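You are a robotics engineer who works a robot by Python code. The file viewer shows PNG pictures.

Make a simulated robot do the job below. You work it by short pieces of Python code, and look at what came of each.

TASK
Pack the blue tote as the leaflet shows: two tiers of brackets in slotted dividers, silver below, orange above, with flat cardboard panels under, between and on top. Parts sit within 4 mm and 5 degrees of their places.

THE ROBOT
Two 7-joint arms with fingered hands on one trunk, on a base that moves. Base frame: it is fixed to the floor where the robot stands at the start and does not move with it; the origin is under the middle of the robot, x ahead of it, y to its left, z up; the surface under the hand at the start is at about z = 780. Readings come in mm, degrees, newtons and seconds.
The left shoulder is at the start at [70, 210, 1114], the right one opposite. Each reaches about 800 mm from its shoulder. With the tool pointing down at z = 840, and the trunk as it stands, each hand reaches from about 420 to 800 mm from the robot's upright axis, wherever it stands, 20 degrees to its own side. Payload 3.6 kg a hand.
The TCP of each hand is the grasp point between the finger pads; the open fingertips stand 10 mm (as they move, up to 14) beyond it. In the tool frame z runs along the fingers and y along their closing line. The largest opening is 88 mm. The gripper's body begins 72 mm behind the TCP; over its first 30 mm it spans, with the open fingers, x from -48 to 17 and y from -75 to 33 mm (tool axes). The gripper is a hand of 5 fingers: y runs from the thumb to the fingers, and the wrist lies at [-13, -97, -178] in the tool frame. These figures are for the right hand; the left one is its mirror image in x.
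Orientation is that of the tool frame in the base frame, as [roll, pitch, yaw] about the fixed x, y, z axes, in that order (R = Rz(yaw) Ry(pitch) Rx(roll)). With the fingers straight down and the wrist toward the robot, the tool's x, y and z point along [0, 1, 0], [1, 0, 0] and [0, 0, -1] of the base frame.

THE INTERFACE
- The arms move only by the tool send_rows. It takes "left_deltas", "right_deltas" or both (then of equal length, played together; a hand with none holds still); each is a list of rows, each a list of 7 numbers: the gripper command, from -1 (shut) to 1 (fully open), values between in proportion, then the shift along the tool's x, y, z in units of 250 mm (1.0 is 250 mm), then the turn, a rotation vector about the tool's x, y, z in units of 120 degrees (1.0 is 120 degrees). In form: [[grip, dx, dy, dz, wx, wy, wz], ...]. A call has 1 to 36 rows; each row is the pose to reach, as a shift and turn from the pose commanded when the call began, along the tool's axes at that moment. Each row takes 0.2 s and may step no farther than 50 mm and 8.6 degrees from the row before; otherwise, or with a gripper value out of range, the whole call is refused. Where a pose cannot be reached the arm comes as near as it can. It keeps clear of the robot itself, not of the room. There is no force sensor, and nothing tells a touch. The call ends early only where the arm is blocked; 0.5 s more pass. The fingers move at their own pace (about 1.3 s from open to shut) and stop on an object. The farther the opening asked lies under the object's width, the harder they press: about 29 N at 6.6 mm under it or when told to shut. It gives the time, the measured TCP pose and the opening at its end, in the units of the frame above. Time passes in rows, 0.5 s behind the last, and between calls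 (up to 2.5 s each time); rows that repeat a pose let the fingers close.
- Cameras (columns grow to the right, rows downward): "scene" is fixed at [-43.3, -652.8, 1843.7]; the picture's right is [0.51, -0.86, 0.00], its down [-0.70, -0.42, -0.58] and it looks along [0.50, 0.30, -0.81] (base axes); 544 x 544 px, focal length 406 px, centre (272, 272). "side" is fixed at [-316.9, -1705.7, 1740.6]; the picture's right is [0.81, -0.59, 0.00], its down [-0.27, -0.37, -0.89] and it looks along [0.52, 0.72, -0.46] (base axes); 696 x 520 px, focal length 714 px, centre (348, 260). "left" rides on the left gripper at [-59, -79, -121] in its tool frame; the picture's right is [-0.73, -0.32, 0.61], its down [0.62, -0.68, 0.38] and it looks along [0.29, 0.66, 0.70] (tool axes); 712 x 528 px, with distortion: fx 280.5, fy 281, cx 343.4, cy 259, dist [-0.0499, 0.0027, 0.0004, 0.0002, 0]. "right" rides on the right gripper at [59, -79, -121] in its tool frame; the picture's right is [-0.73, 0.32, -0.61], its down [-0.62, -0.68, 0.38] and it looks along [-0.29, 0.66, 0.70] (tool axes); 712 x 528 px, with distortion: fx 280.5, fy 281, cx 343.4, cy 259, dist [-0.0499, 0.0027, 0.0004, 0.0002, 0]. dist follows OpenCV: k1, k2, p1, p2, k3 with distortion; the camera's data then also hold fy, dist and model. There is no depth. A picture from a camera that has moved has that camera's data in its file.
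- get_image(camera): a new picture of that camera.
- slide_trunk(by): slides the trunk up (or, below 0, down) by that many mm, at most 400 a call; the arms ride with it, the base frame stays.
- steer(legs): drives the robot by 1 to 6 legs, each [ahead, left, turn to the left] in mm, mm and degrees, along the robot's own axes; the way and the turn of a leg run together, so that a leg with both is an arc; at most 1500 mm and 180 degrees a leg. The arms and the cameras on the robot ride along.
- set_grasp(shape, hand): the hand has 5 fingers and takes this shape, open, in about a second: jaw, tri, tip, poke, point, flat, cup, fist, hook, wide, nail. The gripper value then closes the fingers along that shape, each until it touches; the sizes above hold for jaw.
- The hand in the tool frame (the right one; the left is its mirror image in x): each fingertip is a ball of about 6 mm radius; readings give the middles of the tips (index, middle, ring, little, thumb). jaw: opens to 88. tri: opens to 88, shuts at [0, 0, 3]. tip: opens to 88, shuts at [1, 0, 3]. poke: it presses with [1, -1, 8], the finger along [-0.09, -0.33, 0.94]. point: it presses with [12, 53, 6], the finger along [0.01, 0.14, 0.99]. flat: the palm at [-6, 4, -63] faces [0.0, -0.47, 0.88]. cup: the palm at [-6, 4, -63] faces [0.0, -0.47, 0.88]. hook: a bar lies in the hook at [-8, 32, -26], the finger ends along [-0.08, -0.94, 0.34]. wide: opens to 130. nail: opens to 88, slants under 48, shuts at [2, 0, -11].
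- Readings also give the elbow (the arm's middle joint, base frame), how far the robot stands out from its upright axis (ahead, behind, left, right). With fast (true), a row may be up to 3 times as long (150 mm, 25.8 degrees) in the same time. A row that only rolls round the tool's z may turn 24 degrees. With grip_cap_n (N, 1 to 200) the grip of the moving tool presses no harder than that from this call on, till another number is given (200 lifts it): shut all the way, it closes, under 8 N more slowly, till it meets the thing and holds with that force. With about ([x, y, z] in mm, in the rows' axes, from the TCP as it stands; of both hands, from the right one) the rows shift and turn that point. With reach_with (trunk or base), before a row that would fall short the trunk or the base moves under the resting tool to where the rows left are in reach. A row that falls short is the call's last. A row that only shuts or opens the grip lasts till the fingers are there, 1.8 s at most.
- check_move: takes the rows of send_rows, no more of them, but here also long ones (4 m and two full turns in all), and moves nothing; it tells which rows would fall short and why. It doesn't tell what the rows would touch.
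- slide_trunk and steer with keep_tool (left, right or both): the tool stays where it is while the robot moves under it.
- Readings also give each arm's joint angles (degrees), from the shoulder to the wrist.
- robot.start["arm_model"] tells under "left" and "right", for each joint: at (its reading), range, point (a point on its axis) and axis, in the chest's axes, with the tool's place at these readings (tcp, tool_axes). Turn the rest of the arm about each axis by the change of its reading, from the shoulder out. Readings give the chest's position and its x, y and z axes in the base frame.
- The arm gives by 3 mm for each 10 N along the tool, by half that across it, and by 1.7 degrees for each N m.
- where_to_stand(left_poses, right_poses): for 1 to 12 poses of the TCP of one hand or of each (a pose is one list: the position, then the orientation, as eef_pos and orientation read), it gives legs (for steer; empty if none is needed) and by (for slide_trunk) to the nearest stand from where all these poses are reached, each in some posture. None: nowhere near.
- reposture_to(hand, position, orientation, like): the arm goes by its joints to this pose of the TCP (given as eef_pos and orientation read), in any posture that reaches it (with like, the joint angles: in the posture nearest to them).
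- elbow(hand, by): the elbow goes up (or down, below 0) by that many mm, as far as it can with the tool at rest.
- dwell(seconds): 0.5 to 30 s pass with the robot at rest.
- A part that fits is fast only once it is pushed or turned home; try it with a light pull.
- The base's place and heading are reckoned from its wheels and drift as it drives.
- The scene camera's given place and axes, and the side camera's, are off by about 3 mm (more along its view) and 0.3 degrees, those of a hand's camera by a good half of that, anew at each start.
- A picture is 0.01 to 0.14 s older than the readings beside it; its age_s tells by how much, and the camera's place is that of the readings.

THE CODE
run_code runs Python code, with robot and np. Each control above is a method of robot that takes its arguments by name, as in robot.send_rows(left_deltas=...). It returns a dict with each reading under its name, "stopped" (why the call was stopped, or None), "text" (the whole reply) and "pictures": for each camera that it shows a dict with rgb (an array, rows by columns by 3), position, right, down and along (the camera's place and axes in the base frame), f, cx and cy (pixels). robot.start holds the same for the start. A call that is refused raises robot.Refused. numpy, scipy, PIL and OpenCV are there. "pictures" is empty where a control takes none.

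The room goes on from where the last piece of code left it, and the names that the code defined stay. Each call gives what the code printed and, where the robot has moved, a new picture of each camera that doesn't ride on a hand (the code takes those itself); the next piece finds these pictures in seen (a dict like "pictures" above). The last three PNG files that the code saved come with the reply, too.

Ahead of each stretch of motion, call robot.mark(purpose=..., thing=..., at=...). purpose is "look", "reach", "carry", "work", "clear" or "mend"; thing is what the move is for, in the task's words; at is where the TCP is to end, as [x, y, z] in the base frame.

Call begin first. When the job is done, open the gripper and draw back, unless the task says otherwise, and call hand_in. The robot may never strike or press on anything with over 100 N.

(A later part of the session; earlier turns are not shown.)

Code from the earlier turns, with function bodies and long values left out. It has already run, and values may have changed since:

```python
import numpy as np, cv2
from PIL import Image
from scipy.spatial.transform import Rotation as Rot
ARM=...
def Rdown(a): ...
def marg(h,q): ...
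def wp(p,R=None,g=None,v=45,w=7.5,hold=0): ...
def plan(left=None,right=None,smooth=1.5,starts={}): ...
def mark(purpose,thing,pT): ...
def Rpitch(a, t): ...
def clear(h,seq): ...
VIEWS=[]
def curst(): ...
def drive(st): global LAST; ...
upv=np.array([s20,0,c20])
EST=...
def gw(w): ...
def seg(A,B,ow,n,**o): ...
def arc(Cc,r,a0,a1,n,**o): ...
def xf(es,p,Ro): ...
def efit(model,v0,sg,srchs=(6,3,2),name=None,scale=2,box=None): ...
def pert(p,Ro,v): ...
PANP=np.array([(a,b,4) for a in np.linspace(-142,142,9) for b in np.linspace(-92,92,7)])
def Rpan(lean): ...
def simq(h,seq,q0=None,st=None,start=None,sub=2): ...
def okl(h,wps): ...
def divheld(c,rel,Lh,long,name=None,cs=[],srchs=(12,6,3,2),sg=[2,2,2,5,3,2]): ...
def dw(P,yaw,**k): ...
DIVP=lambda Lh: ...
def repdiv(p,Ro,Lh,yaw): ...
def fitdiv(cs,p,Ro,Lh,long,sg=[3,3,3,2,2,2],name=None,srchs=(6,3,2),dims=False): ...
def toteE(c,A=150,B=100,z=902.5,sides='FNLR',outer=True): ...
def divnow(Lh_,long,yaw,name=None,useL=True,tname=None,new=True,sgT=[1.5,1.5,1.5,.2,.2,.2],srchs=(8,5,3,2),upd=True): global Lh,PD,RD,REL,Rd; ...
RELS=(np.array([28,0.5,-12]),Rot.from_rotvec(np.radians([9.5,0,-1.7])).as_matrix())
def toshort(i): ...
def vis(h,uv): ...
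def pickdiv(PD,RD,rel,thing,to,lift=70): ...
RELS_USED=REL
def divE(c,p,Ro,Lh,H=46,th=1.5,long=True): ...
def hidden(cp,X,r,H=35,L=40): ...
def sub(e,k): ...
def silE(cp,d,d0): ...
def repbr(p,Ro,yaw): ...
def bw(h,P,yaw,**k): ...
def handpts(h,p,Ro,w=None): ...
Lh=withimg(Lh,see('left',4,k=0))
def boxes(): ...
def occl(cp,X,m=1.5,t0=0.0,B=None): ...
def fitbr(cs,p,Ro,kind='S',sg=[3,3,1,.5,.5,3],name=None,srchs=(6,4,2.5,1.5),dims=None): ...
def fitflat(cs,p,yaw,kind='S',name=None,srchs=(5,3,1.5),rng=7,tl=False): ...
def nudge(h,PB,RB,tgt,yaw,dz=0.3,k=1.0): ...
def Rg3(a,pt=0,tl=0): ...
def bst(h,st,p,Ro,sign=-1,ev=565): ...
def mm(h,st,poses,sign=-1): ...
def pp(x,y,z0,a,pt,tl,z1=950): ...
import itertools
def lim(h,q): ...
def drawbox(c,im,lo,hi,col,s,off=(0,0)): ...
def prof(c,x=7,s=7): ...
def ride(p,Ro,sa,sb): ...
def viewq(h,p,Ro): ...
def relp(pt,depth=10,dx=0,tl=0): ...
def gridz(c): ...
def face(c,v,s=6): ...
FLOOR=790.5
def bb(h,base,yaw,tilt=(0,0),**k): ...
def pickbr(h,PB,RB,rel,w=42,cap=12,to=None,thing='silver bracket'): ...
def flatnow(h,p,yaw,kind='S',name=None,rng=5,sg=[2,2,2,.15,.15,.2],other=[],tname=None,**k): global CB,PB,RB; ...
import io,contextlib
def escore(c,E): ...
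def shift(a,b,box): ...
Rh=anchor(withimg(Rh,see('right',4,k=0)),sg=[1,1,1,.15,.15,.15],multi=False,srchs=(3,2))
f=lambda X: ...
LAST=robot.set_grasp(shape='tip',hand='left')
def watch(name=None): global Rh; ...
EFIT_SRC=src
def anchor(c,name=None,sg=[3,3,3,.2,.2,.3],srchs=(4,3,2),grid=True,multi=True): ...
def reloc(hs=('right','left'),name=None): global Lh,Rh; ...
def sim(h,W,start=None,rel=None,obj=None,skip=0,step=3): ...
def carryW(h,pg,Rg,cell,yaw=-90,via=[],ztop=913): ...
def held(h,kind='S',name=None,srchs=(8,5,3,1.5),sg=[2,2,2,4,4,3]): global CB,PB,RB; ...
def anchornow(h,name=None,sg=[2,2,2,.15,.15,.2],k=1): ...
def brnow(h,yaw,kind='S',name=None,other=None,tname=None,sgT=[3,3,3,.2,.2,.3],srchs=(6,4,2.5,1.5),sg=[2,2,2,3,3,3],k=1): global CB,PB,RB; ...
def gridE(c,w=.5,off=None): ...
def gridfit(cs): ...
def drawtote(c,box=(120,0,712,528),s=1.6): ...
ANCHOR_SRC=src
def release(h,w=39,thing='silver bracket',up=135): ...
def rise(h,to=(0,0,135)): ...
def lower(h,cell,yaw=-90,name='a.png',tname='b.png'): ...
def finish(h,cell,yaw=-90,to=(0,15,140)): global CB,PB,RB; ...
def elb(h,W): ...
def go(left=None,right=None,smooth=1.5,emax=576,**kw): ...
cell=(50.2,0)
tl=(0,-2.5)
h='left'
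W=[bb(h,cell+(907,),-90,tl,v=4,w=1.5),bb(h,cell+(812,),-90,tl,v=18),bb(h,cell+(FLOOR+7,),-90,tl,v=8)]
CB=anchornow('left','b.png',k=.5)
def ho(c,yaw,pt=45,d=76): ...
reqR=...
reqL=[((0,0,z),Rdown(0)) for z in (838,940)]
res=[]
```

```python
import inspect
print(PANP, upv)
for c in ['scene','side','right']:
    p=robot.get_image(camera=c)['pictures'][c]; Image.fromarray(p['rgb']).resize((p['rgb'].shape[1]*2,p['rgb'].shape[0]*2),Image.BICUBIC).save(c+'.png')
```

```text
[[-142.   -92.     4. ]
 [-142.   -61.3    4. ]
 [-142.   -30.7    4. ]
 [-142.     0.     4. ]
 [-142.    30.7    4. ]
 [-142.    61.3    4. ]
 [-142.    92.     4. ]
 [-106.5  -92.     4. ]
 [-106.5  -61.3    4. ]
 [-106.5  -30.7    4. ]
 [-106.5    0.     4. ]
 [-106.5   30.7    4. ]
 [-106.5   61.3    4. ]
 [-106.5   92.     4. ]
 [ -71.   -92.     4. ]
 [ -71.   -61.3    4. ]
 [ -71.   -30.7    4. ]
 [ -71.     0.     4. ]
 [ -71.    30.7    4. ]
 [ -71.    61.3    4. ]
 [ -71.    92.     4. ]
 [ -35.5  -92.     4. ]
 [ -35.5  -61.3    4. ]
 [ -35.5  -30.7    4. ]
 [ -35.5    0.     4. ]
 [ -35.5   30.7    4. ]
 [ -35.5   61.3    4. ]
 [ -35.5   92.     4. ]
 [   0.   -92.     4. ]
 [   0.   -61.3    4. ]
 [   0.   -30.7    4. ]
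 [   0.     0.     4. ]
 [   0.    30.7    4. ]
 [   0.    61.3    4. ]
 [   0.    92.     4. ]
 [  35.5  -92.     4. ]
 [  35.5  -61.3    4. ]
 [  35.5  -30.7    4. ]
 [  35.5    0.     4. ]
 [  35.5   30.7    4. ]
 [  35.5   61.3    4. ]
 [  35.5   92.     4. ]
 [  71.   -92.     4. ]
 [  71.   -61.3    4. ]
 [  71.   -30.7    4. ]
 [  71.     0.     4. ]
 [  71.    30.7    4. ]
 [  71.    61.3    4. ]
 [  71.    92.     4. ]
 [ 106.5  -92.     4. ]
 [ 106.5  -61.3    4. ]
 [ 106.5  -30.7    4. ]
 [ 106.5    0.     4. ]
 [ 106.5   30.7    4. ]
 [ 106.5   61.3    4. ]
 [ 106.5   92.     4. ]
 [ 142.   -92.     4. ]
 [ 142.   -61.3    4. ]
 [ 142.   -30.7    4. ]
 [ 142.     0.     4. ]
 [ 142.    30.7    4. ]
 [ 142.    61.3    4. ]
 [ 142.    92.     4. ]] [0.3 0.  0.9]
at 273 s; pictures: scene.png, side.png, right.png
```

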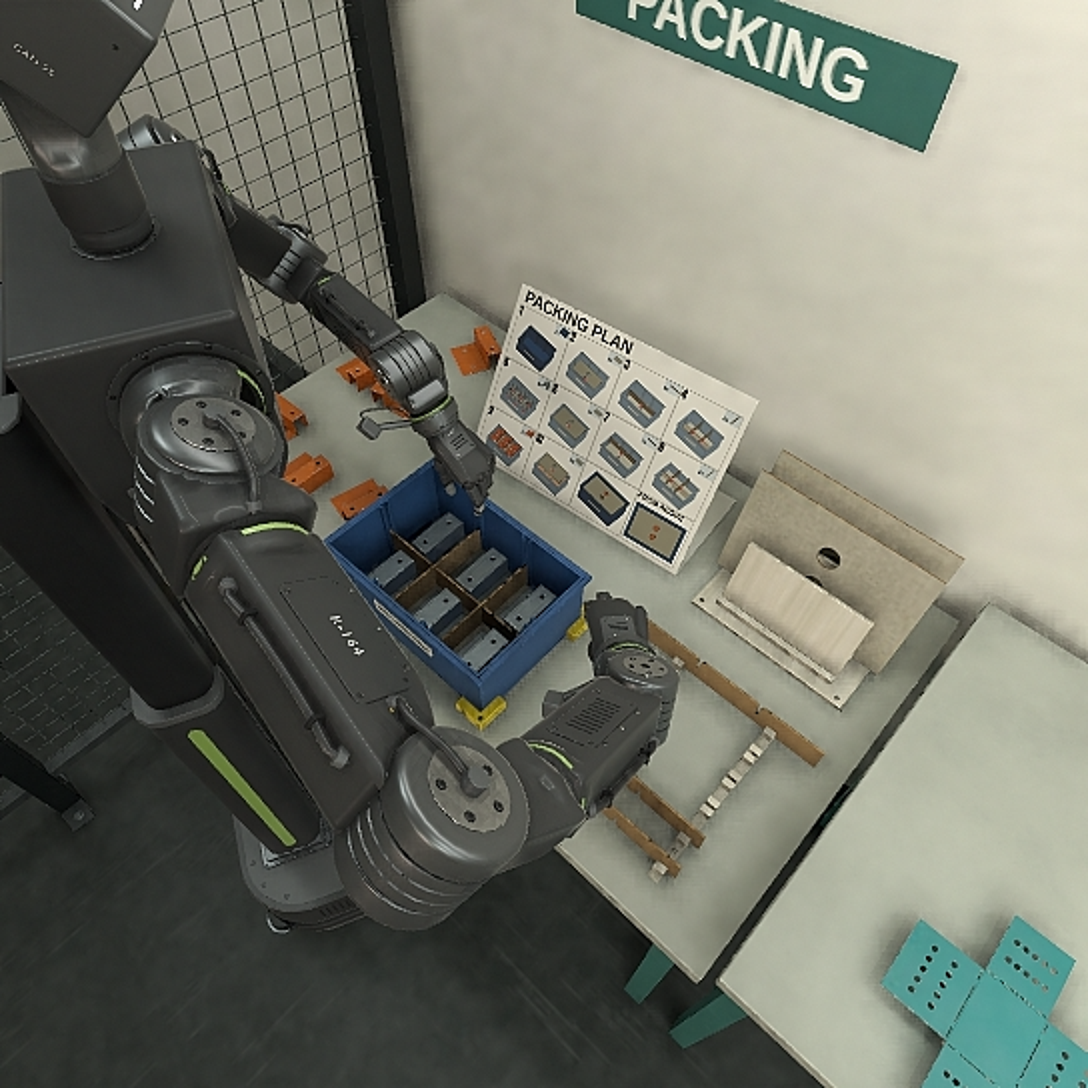

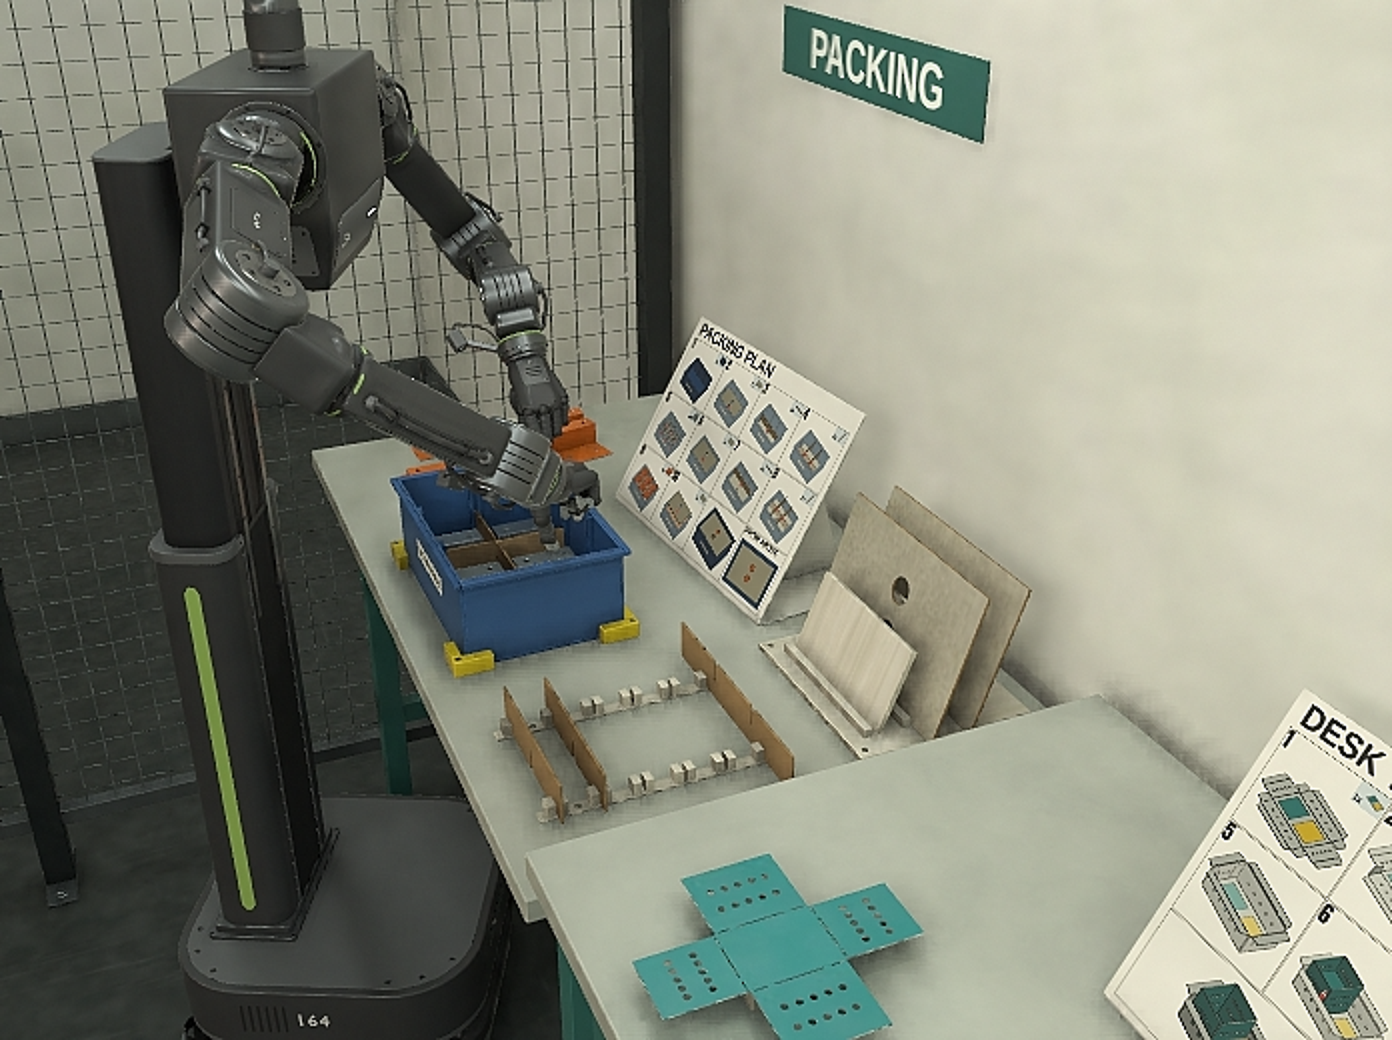

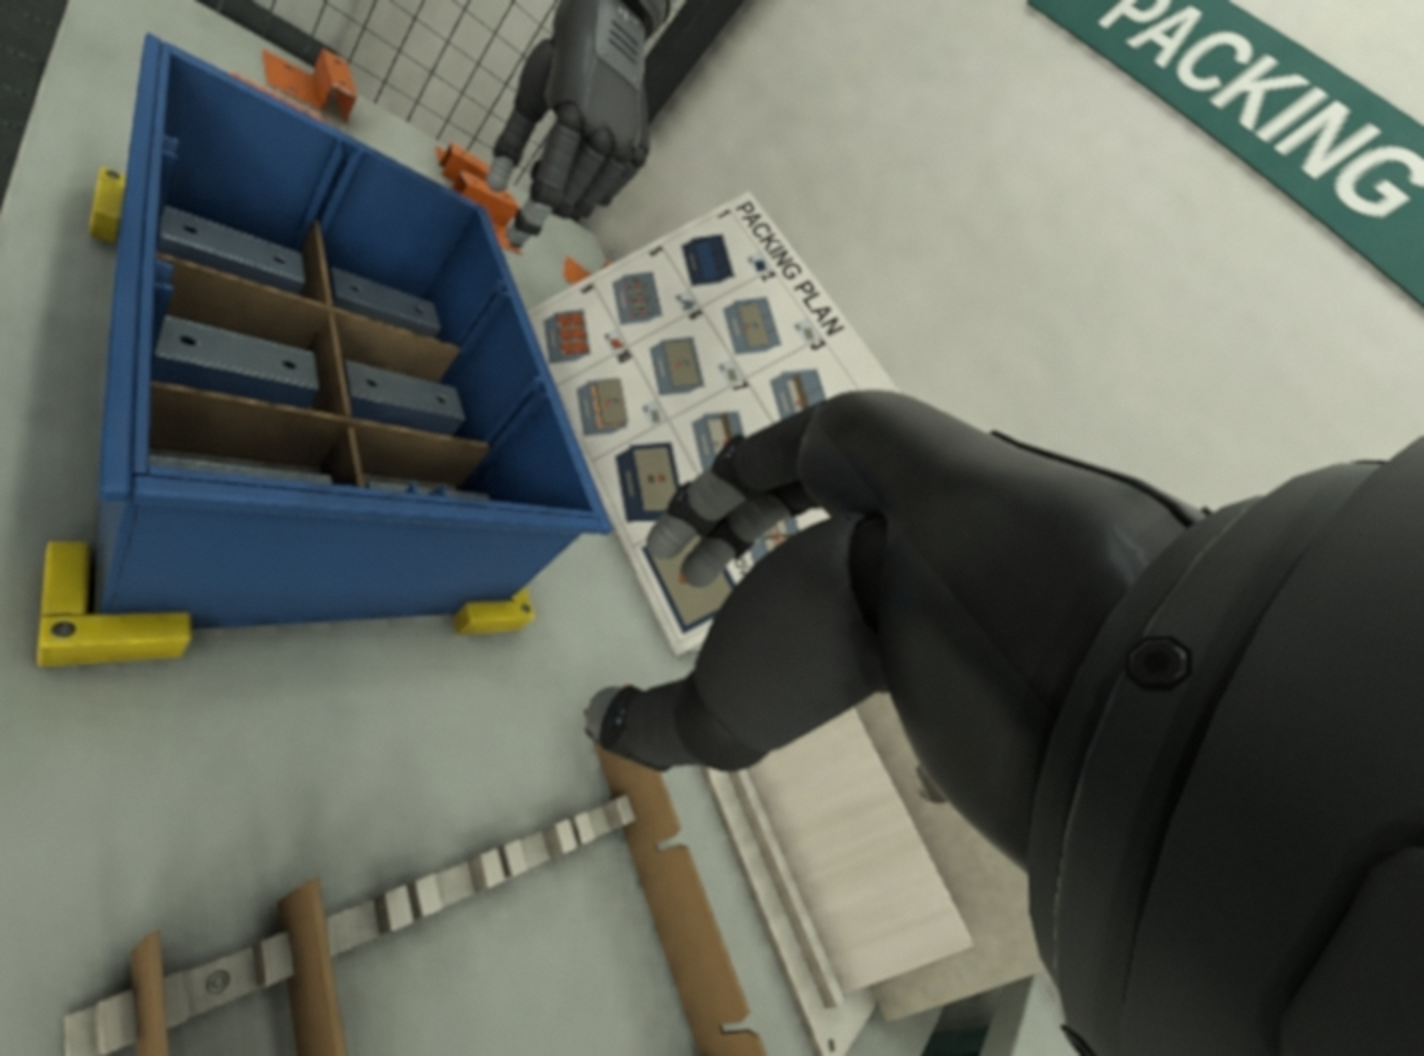

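```python
ims=[VIEWS[i]['rgb'] for i in (11,12,13,19,20,21,22,23)]
Image.fromarray(np.vstack([np.hstack(ims[0:2]),np.hstack(ims[2:4])])).save('a.png')
Image.fromarray(np.vstack([np.hstack(ims[4:6]),np.hstack(ims[6:8])])).save('b.png')
print(EFIT_SRC); print(ANCHOR_SRC)
```

```text
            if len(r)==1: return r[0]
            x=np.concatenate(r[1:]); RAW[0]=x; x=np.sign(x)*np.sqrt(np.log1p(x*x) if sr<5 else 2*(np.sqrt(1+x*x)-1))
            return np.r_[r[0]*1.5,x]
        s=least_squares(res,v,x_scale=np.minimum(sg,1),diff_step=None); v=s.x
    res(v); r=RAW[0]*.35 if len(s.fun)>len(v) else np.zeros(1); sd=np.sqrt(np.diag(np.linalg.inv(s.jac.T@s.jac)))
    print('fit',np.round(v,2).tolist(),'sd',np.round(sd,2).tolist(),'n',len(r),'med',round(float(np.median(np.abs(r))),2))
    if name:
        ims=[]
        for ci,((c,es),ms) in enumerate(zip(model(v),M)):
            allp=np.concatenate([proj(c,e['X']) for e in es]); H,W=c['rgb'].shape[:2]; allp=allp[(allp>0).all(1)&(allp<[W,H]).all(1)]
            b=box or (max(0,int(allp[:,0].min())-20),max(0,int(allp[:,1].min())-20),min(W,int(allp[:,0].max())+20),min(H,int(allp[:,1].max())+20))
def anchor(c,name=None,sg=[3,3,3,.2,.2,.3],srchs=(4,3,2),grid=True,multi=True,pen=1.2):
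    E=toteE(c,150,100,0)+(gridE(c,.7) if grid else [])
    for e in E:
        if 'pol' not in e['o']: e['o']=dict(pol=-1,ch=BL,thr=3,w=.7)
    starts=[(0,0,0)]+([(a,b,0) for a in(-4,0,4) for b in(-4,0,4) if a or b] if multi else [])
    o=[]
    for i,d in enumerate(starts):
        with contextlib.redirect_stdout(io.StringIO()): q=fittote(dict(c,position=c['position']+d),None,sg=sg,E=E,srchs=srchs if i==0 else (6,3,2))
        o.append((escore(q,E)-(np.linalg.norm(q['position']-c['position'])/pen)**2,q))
at 273 s; pictures: a.png, b.png
```

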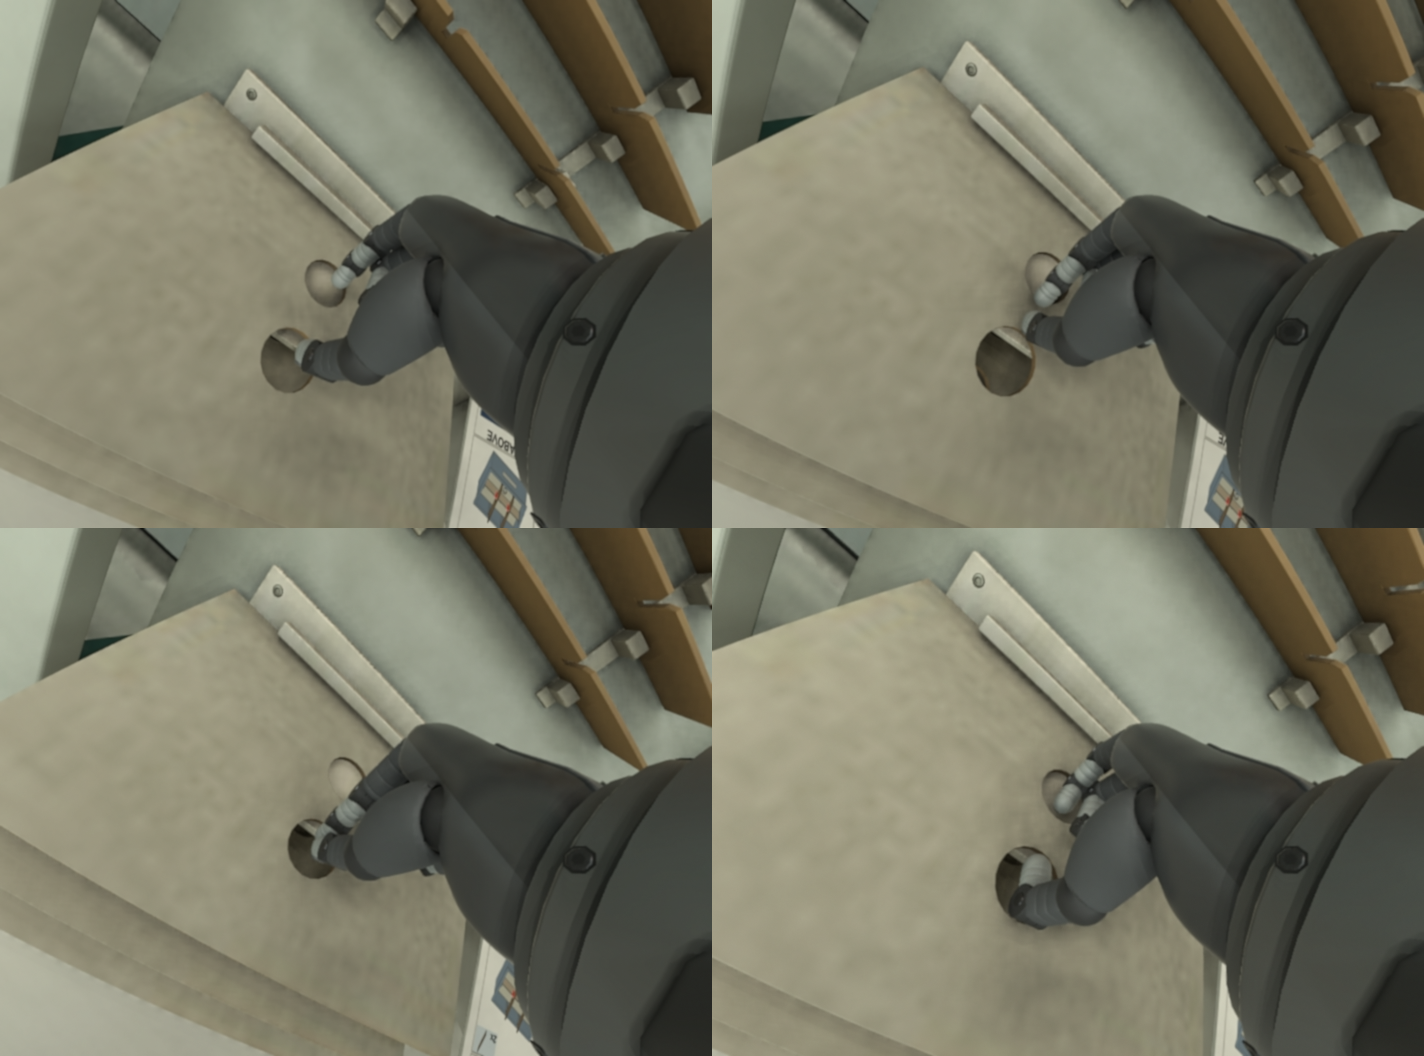

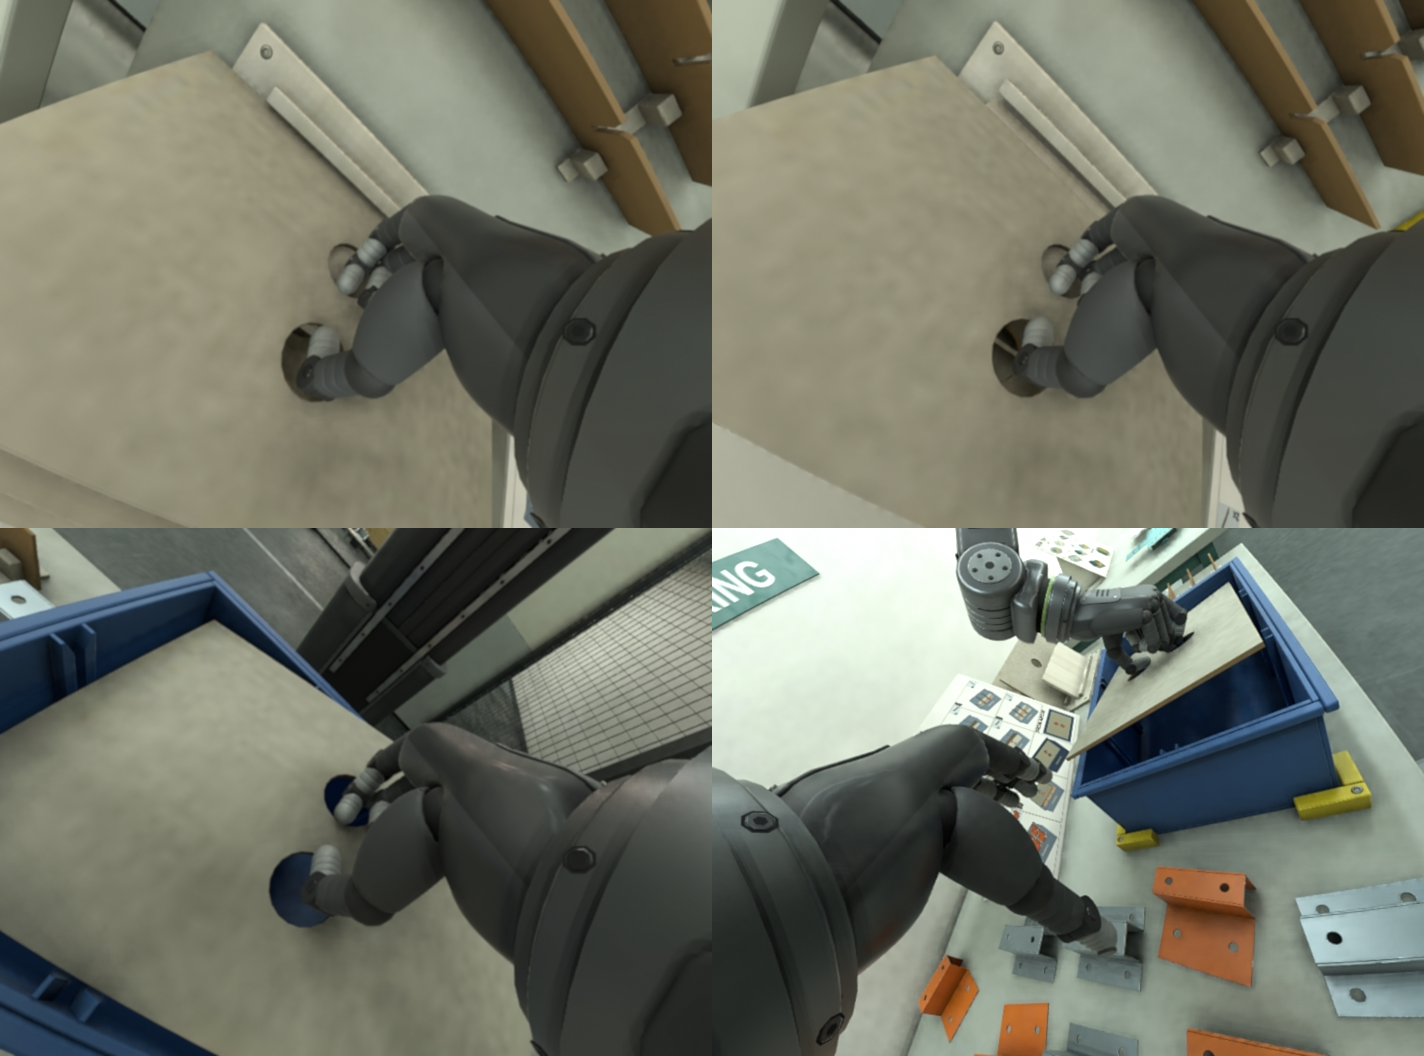

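```python
print(RELS_USED[0],np.degrees(Rot.from_matrix(RELS_USED[1]).as_rotvec()), RELS[0], np.degrees(Rot.from_matrix(RELS[1]).as_rotvec()))
stC=(-240,-20,5,1380)
for h in ('left','right'):
    p,Ro=ride(*EST[h],curst(),stC); print(h,np.round(p),np.round(Ro,2).tolist())
def ho2(c,psi,pt,flip,d=76,tilt=10.8):
    RL=Rpitch(psi,pt); c=np.array(c,float)
    RR=Rpitch(psi+180,90-pt+tilt) if flip else Rpitch(psi,pt-90+tilt)
    return (c,RL),(c+RL[:,1]*d,RR)
import time; t0=time.time(); out=[]
for flip in (0,1):
  for psi in (range(-60,61,20) if not flip else range(-140,-39,20)):
    for pt in (15,30,45,60):
      for c in [(u,v,z) for u in (30,110) for v in (-110,-30,50) for z in (1020,1100)]:
        l,r=ho2(c,psi,pt,flip)
        a=bst('left',stC,*l,-1)[1]
        if a<10: continue
        b=bst('right',stC,*r,-1)[1]
        if b>10: out.append((min(a,b),flip,psi,pt,c,round(a),round(b)))
print(time.time()-t0)
for fl in (0,1):
    for o in sorted([o for o in out if o[1]==fl],key=lambda o:-o[0])[:20]: print(o[1:])
```

```text
[ 27.1   1.7 -11.3] [10.8 -0.1 -0.5] [ 28.    0.5 -12. ] [ 9.5  0.  -1.7]
left [ 69.  28. 973.] [[0.85, 0.52, 0.02], [0.52, -0.85, 0.04], [0.03, -0.02, -1.0]]
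right [ 172. -249. 1010.] [[-0.98, 0.2, 0.06], [0.21, 0.94, 0.26], [-0.0, 0.26, -0.96]]
2.584087610244751
(0, -60, 15, (110, -110, 1020), 29, 27)
(0, -60, 30, (110, -110, 1020), 29, 23)
(0, -60, 30, (110, -30, 1020), 23, 25)
(0, 20, 60, (110, 50, 1100), 23, 24)
(0, 20, 45, (30, 50, 1020), 24, 23)
(0, 20, 45, (110, 50, 1020), 23, 22)
(0, 20, 60, (110, 50, 1020), 22, 23)
(0, -60, 30, (110, 50, 1020), 22, 27)
(0, 0, 45, (110, 50, 1020), 24, 21)
(0, 0, 60, (110, 50, 1020), 34, 21)
(0, 0, 45, (110, -30, 1020), 29, 21)
(0, -60, 15, (110, -30, 1020), 21, 29)
(0, 20, 60, (30, 50, 1020), 21, 21)
(0, 0, 30, (30, -30, 1020), 21, 22)
(0, -20, 45, (110, -30, 1020), 26, 21)
(0, -20, 45, (110, 50, 1020), 20, 20)
(0, -20, 30, (110, -110, 1020), 28, 20)
(0, 0, 45, (30, 50, 1020), 20, 22)
(0, -40, 45, (110, -30, 1020), 25, 20)
(0, 0, 45, (30, -30, 1020), 29, 20)
(1, -80, 60, (110, -30, 1020), 30, 30)
(1, -60, 60, (30, 50, 1020), 31, 30)
(1, -100, 45, (110, -30, 1020), 28, 30)
(1, -80, 45, (30, 50, 1020), 28, 30)
(1, -120, 30, (30, 50, 1020), 29, 27)
(1, -80, 45, (110, 50, 1100), 26, 27)
(1, -100, 30, (110, 50, 1100), 33, 26)
(1, -100, 30, (30, 50, 1020), 28, 26)
(1, -80, 45, (110, 50, 1020), 37, 25)
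(1, -100, 30, (110, 50, 1020), 32, 25)
(1, -80, 60, (110, 50, 1100), 30, 24)
(1, -120, 30, (110, -30, 1020), 24, 25)
(1, -120, 15, (110, 50, 1100), 29, 24)
(1, -80, 60, (110, -30, 1100), 34, 24)
(1, -80, 60, (110, 50, 1020), 24, 34)
(1, -60, 60, (30, -30, 1020), 31, 23)
(1, -80, 60, (30, -110, 1020), 41, 22)
(1, -100, 45, (110, -110, 1100), 40, 22)
(1, -100, 60, (110, -110, 1020), 22, 23)
(1, -60, 60, (110, 50, 1100), 23, 22)
at 273 s; pictures: none, as the robot has not moved
```

```python
def simst(h,W,st,start,q0,show=True):
    pl=plan(**{h:W},starts={h:start})[h]; s=simq(h,pl,q0=q0,st=st); Q=np.array([a[0] for a in s]); M=np.array([marg(h,q) for q in Q]); m=M.min(0)
    dq=np.abs(np.diff(Q,axis=0)).max()
    if show: print(h,len(pl),'rows; margin',int(m.min()),'j',m.argmin()+1,'row',M.min(1).argmin(),'err',round(max(a[2] for a in s),1),'dq',int(dq),'elb v',int(max(a[1][1] for a in s)),int(min(a[1][1] for a in s)),'end',np.round(Q[-1]).astype(int).tolist())
    return pl[-1][:2],Q[-1],m.min(),pl
Rg2=Rpitch(0,-8); pg2=np.array([378,-384.5,952.]); up10=np.array([np.sin(np.radians(10)),0,np.cos(np.radians(10))])
for st in [(-240,-20,5,1380),(-240,-20,0,1380),(-220,-20,0,1380)]:
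  for c,psi,pt in [((120,0,1020),0,50),((130,-20,1030),0,45),((130,20,1030),5,55)]:
    print(st,c,psi,pt)
    l,r=ho2(c,psi,pt,0)
    s0=ride(*EST['right'],curst(),st)
    s1,q1,_,_=simst('right',[wp(pg2+[0,0,70],Rg2),wp(pg2),wp(pg2+115*up10),wp([300,-340,1085],Rpitch(0,-15)),wp(*r)],st,s0,LAST['right_joint angles'])
    s0=ride(*EST['left'],curst(),st)
    s1,q1,_,_=simst('left',[wp(l[0]-70*l[1][:,2],l[1]),wp(*l),wp([0,0,940],Rdown(0)),wp([0,0,841])],st,s0,LAST['left_joint angles'])
```

```text
(-240, -20, 5, 1380) (120, 0, 1020) 0 50
right 27 rows; margin 0 j 3 row 8 err 0.2 dq 20 elb v -250 -506 end [106, 15, -128, 108, 87, -54, 96]
left 23 rows; margin 9 j 4 row 5 err 0.0 dq 12 elb v 376 210 end [-24, 8, -47, 103, -42, -56, 54]
(-240, -20, 5, 1380) (130, -20, 1030) 0 45
right 27 rows; margin 0 j 3 row 8 err 0.3 dq 18 elb v -265 -506 end [107, 17, -129, 104, 97, -54, 84]
left 21 rows; margin 8 j 6 row 17 err 0.0 dq 11 elb v 375 229 end [-20, 12, -52, 103, -40, -60, 59]
(-240, -20, 5, 1380) (130, 20, 1030) 5 55
right 28 rows; margin 0 j 3 row 8 err 0.3 dq 18 elb v -232 -506 end [108, 11, -125, 108, 83, -56, 97]
left 24 rows; margin 9 j 4 row 4 err 0.0 dq 12 elb v 377 204 end [-25, 7, -45, 103, -42, -55, 53]
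(-240, -20, 0, 1380) (120, 0, 1020) 0 50
right 27 rows; margin 0 j 3 row 7 err 0.3 dq 18 elb v -240 -520 end [108, 7, -129, 103, 92, -51, 92]
left 23 rows; margin 8 j 4 row 5 err 0.0 dq 12 elb v 366 225 end [-25, 10, -46, 105, -43, -58, 59]
(-240, -20, 0, 1380) (130, -20, 1030) 0 45
right 26 rows; margin 0 j 3 row 7 err 0.2 dq 17 elb v -255 -520 end [108, 9, -130, 99, 102, -52, 80]
left 22 rows; margin 6 j 6 row 18 err 0.0 dq 10 elb v 363 241 end [-21, 14, -51, 105, -41, -62, 64]
(-240, -20, 0, 1380) (130, 20, 1030) 5 55
right 27 rows; margin 0 j 3 row 7 err 0.2 dq 17 elb v -223 -520 end [109, 4, -127, 103, 88, -52, 93]
left 25 rows; margin 8 j 4 row 5 err 0.0 dq 11 elb v 368 222 end [-26, 10, -45, 105, -43, -57, 59]
(-220, -20, 0, 1380) (120, 0, 1020) 0 50
right 27 rows; margin 0 j 3 row 7 err 0.3 dq 22 elb v -248 -521 end [107, 8, -127, 107, 88, -54, 97]
left 23 rows; margin 8 j 4 row 5 err 0.0 dq 12 elb v 367 230 end [-27, 11, -47, 106, -46, -58, 62]
(-220, -20, 0, 1380) (130, -20, 1030) 0 45
right 26 rows; margin 0 j 3 row 7 err 0.2 dq 24 elb v -264 -521 end [107, 11, -128, 103, 98, -53, 85]
left 22 rows; margin 7 j 6 row 18 err 0.0 dq 11 elb v 363 246 end [-24, 15, -52, 106, -44, -62, 66]
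(-220, -20, 0, 1380) (130, 20, 1030) 5 55
right 27 rows; margin 0 j 3 row 7 err 0.2 dq 24 elb v -230 -521 end [108, 5, -124, 107, 84, -55, 98]
left 25 rows; margin 8 j 4 row 5 err 0.0 dq 12 elb v 369 228 end [-28, 11, -47, 106, -46, -57, 61]
at 273 s; pictures: none, as the robot has not moved
```

```python
print(ARM['right']['rng'].T, ARM['left']['rng'].T)
for st in [(-240,-20,5,1380),(-240,-40,0,1380),(-220,-60,0,1380),(-220,-60,-5,1350)]:
    l,r=ho2((120,0,1020),0,50,0)
    s0=ride(*EST['right'],curst(),st)
    W=[wp(pg2+[0,0,70],Rg2),wp(pg2),wp(pg2+115*up10),wp([300,-340,1085],Rpitch(0,-15)),wp(*r)]
    s1,q1,_,pl=simst('right',W,st,s0,LAST['right_joint angles'])
    s=simq('right',pl,q0=LAST['right_joint angles'],st=st)
    if st[0]==-240 and st[1]==-20:
        for a,p in zip(s,pl): print(np.round(p[0]).astype(int),np.round(a[0]).astype(int),np.round(a[1]).astype(int))
    for w in W:
        for sg in (-1,1):
            q,m=bst('right',st,w['p'],w['R'] if w['R'] is not None else Rg2,sg); print('  ',sg,None if q is None else np.round(q).astype(int).tolist(),round(m),end='')
        print()
```

```text
[[ -66.  -23. -147.    2. -164.  -81. -172.]
 [ 170.  147.  147.  144.  164.   81.  172.]] [[ -66.  -23. -147.    2. -164.  -81. -172.]
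 [ 170.  147.  147.  144.  164.   81.  172.]]
right 27 rows; margin 0 j 3 row 8 err 0.2 dq 20 elb v -250 -506 end [106, 15, -128, 108, 87, -54, 96]
[ 178 -254 1010] [  68   77 -108  103  149  -30  -98] [ -44 -506 1338]
[ 196 -265 1011] [  71   77 -109  102  147  -28  -91] [ -42 -506 1341]
[ 215 -277 1012] [  74   77 -112  101  143  -24  -82] [ -38 -505 1344]
[ 234 -290 1014] [  78   76 -115   99  138  -21  -70] [ -32 -503 1348]
[ 253 -302 1015] [  84   74 -121   97  132  -18  -57] [ -23 -499 1355]
[ 272 -315 1016] [  91   71 -128   95  125  -15  -43] [  -9 -493 1364]
[ 291 -328 1017] [  98   67 -137   92  120  -13  -28] [   9 -484 1378]
[ 310 -340 1018] [ 104   61 -147   89  117  -10  -15] [  31 -468 1395]
[ 329 -353 1019] [ 103   58 -147   85  105  -12    5] [  44 -457 1398]
[ 348 -365 1020] [ 103   55 -147   81   99  -15   18] [  58 -445 1399]
[ 367 -377 1020] [ 101   51 -147   75   99  -18   25] [  72 -431 1397]
[ 377 -384  999] [  96   48 -145   68  102  -18   26] [  85 -417 1380]
[ 379 -384  972] [  90   46 -142   63  105  -17   24] [  91 -408 1357]
[ 385 -384  991] [  92   46 -142   64  105  -19   23] [  89 -411 1368]
[ 392 -384 1035] [  99   48 -143   68  105  -24   22] [  83 -419 1393]
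[ 381 -377 1065] [ 107   50 -146   74  102  -27   27] [  73 -427 1419]
[ 345 -360 1076] [ 112   54 -147   86   91  -32   37] [  53 -444 1432]
[ 309 -338 1083] [ 116   58 -147   96   84  -38   46] [  38 -456 1439]
[ 286 -303 1084] [ 118   56 -147  103   80  -41   54] [  42 -451 1446]
[ 270 -261 1083] [ 117   52 -146  107   77  -43   63] [  57 -435 1452]
[ 253 -219 1083] [ 116   47 -144  110   77  -45   71] [  75 -414 1457]
[ 237 -178 1082] [ 114   41 -141  112   77  -47   78] [  92 -389 1460]
[ 221 -136 1081] [ 112   35 -138  113   78  -49   84] [ 109 -360 1461]
[ 205  -94 1080] [ 111   29 -135  113   80  -51   89] [ 124 -329 1460]
[ 189  -52 1079] [ 109   23 -132  112   83  -52   93] [ 136 -295 1457]
[ 175  -15 1079] [ 107   17 -129  109   86  -54   96] [ 143 -263 1452]
[ 169    0 1078] [ 106   15 -128  108   87  -54   96] [ 145 -250 1450]
   -1 [79, 58, -106, 71, 79, -37, 27] 41   1 [87, 56, -119, 71, -96, 33, -152] 20
   -1 [66, 52, -99, 60, 79, -31, 23] 48   1 [79, -1, 124, 60, 117, 43, 101] 22
   -1 [86, 57, -110, 69, 85, -41, 23] 37   1 [96, -2, 126, 69, 102, 46, 106] 21
   -1 [100, 67, -121, 98, 76, -51, 42] 26   1 [100, 67, -121, 98, -104, 51, -138] 26
   -1 [101, 18, -121, 108, 83, -61, 96] 20   1 [101, 18, -121, 108, -97, 61, -84] 20
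right 27 rows; margin 0 j 3 row 7 err 0.3 dq 24 elb v -243 -540 end [107, 3, -128, 100, 94, -52, 92]
   -1 [81, 48, -108, 68, 79, -38, 29] 39   1 [87, 47, -119, 68, -96, 34, -149] 23
   -1 [65, 43, -93, 56, 73, -36, 23] 45   1 [79, 39, -124, 56, -88, 24, -154] 18
   -1 [87, 47, -110, 65, 85, -42, 25] 37   1 [92, 45, -121, 65, -89, 37, -155] 17
   -1 [97, 57, -117, 95, 76, -51, 45] 30   1 [97, 57, -117, 95, -104, 51, -135] 30
   -1 [105, 5, -125, 100, 91, -55, 92] 22   1 [105, 5, -125, 100, -89, 55, -88] 22
right 27 rows; margin 0 j 3 row 6 err 0.3 dq 30 elb v -256 -560 end [104, 2, -123, 101, 90, -56, 97]
   -1 [82, 51, -110, 77, 71, -39, 39] 37   1 [82, 51, -110, 77, -109, 39, -141] 31
   -1 [65, 46, -94, 66, 64, -37, 34] 44   1 [76, 44, -116, 66, -107, 29, -140] 31
   -1 [88, 49, -111, 75, 78, -42, 35] 36   1 [88, 49, -111, 75, -102, 42, -145] 27
   -1 [98, 58, -119, 101, 72, -53, 52] 28   1 [98, 58, -119, 101, -108, 53, -128] 28
   -1 [105, 2, -124, 101, 91, -55, 97] 23   1 [105, 2, -124, 101, -89, 55, -83] 23
right 26 rows; margin 0 j 3 row 6 err 0.3 dq 34 elb v -243 -572 end [113, -6, -126, 98, 103, -51, 90]
   -1 [87, 44, -111, 74, 76, -41, 36] 36   1 [87, 44, -111, 74, -104, 41, -144] 28
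   -1 [71, 40, -98, 65, 68, -40, 32] 41   1 [81, 38, -118, 65, -102, 31, -143] 29
   -1 [92, 42, -112, 71, 83, -45, 31] 35   1 [97, 40, -122, 71, -91, 40, -149] 23
   -1 [101, 50, -117, 98, 77, -55, 49] 26   1 [101, 50, -117, 98, -103, 55, -131] 26
   -1 [107, -2, -120, 98, 96, -58, 91] 21   1 [107, -2, -120, 98, -84, 58, -89] 21
at 273 s; pictures: none, as the robot has not moved
```

```python
mark('reach','middle cardboard panel',pg2)
drive((-240,-20,3,1380))
reloc(('right','left'),'a.png')
print(curst())
Image.fromarray(np.hstack([Rh['rgb'],Lh['rgb']])).save('b.png')
```

```text
[219.4, -184.2, -9.7] [-235.7  -17.6    2.7 1380.7] None
anchor scores [113, 112, 113, 113, 112, 113, 112, 113, 113] shift [-0.3 -0.3  0.5]
right tote at [-1.2 -1.3  0.1] [0.1 0.2 0. ]
anchor scores [88, 88, 88, 88, 88, 88, 88, 88, 88] shift [-0.2  0.1 -0.1]
left tote at [-0.4 -0.4  1.3] [ 0.1  0.2 -0.1]
left est [ 76.3  18.3 970.3] read-est [ 1.3 -0.6  1.9] [0.12, 0.04, -0.14] w 38.1 q [23, 38, -68, 125, 27, -61, 11] elb [ -75.  373. 1150.]
right est [ 164.7 -263.1 1008.4] read-est [-0.6 -2.2 -1.1] [-0.04, 0.16, 0.08] w 40.1 q [68, 78, -108, 104, 150, -32, -102] elb [ -63. -511. 1337.]
t 275.8 chest [-235.  -17. 1381.] stopped None
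(np.float64(-234.89556819555224), np.float64(-16.768625067931662), np.float64(2.6923518537640767), np.float64(1380.7))
at 276 s; pictures: scene, side, a.png, b.png
```

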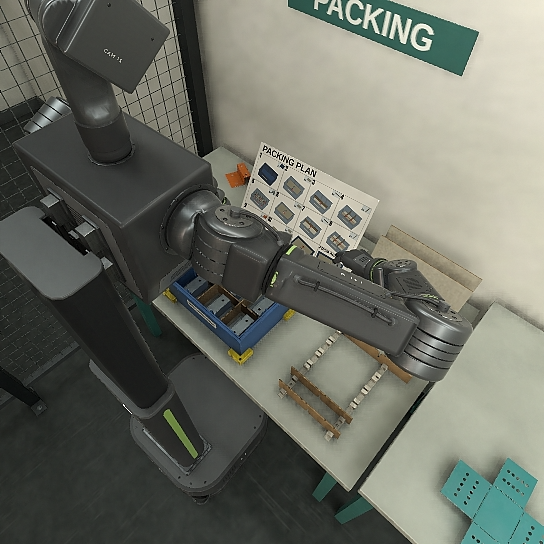

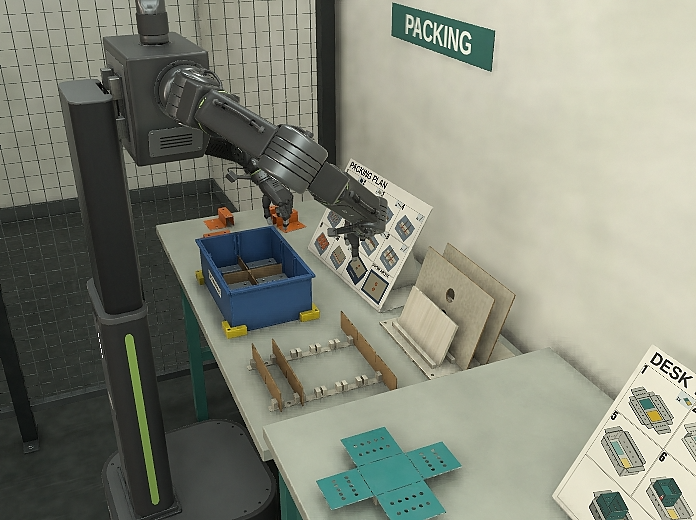

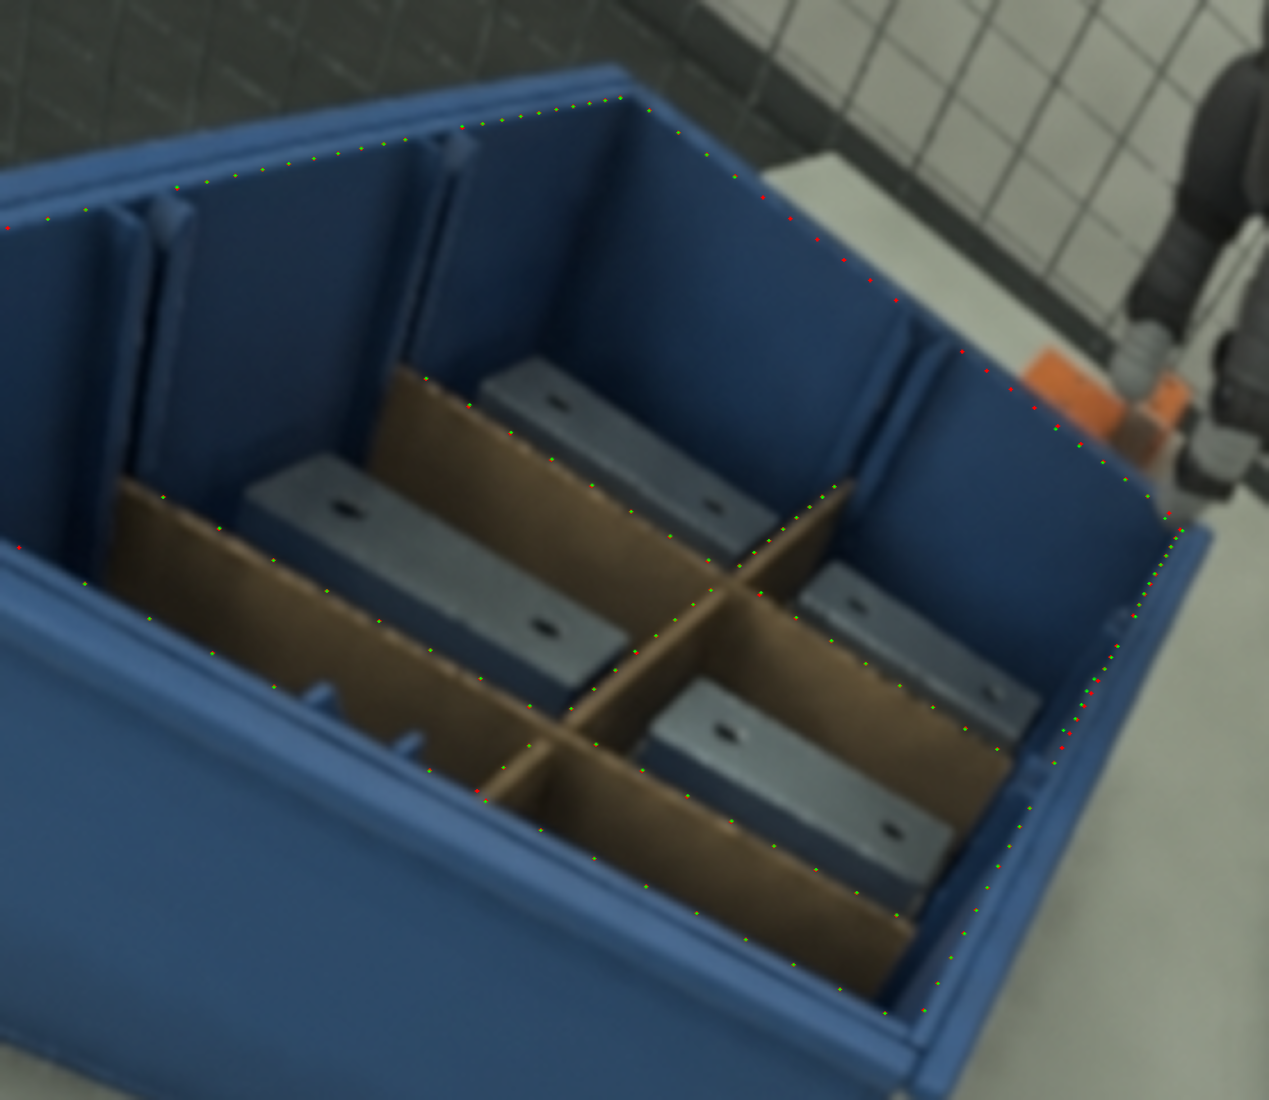

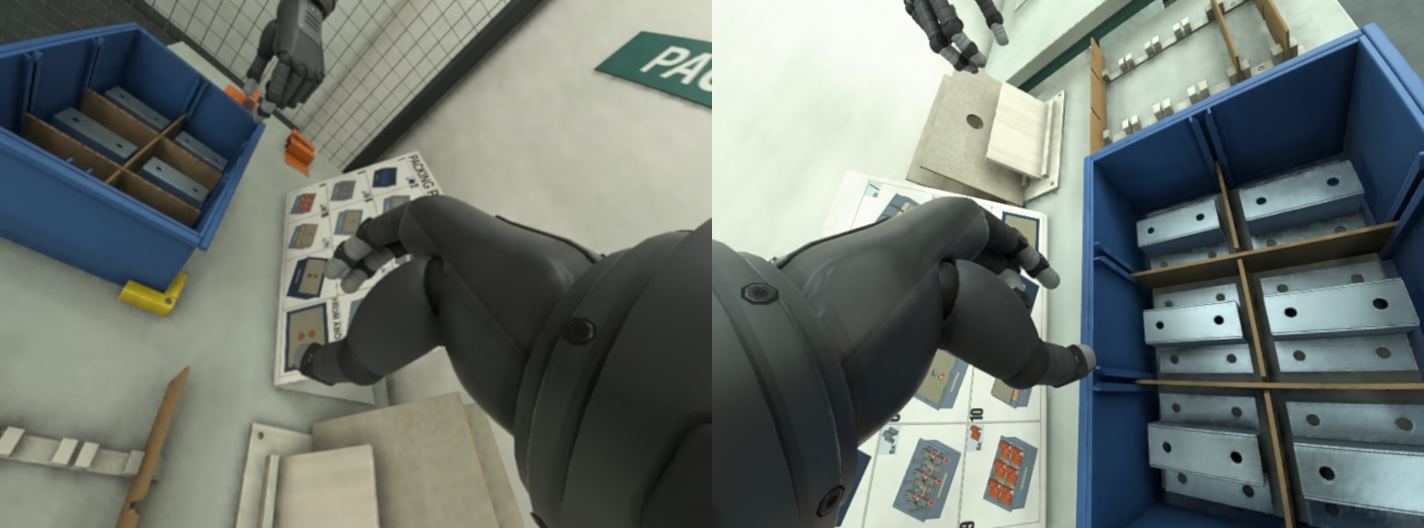

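```python
P2=np.array([353.8,-384.5,878.8]); R2=Rpan(18.7)
def rackE():
    return [seg((142,-88,0),(142,60,0),(1,0,0),20,thr=1.5),seg((-142,-88,0),(-142,60,0),(-1,0,0),20,thr=1.5),seg((-137,-92,0),(137,-92,0),(0,-1,0),30,thr=1.5),arc((0,-28,0),16.8,-180,180,24,mask=False)]
v=efit(lambda v:[(c,xf(rackE(),*pert(P2,R2,v))) for c in (Rh,Lh)],[0]*6,[3,3,1.5,.3,1,.7],name='a.png',srchs=(4,3,2))
P2n,R2n=pert(P2,R2,v); print(P2n, P2n+R2n@[0,-92,2])
l,r=ho2((125,-10,1025),0,48,0)
WR=[wp([290,-345,1030],Rpitch(30,0),g=gw(28)),wp(pg2+[8,0,55],Rg2)]
sim('right',WR)
WL=[wp(l[0]-60*l[1][:,2],l[1],g=gw(44))]
sim('left',WL)
print(okl('right',WR+[wp(pg2),wp(pg2+115*up10),wp([300,-340,1085],Rpitch(0,-15)),wp(*r)]))
print(okl('left',WL+[wp(*l),wp([0,0,940],Rdown(0)),wp([0,0,841])]))
```

```text
fit [-2.93, -3.25, -0.65, 0.1, -0.89, -0.53] sd [0.18, 0.09, 0.12, 0.07, 0.21, 0.08] n 108 med 0.13
[ 350.9 -387.7  878.1] [ 380.9 -388.2  965.1]
13 rows; min margin 0 j 3 err 0.3 elbow v -412 -511 end q [95, 44, -143, 65, 106, -21, 22]
  hand {}
   every row is in reach
12 rows; min margin 10 j 4 err 0.0 elbow v 373 248 end q [-21, 15, -60, 123, -89, -58, 76]
  hand {}
   every row is in reach
every row is in reach
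every row is in reach
at 276 s; pictures: scene, side, a.png
```

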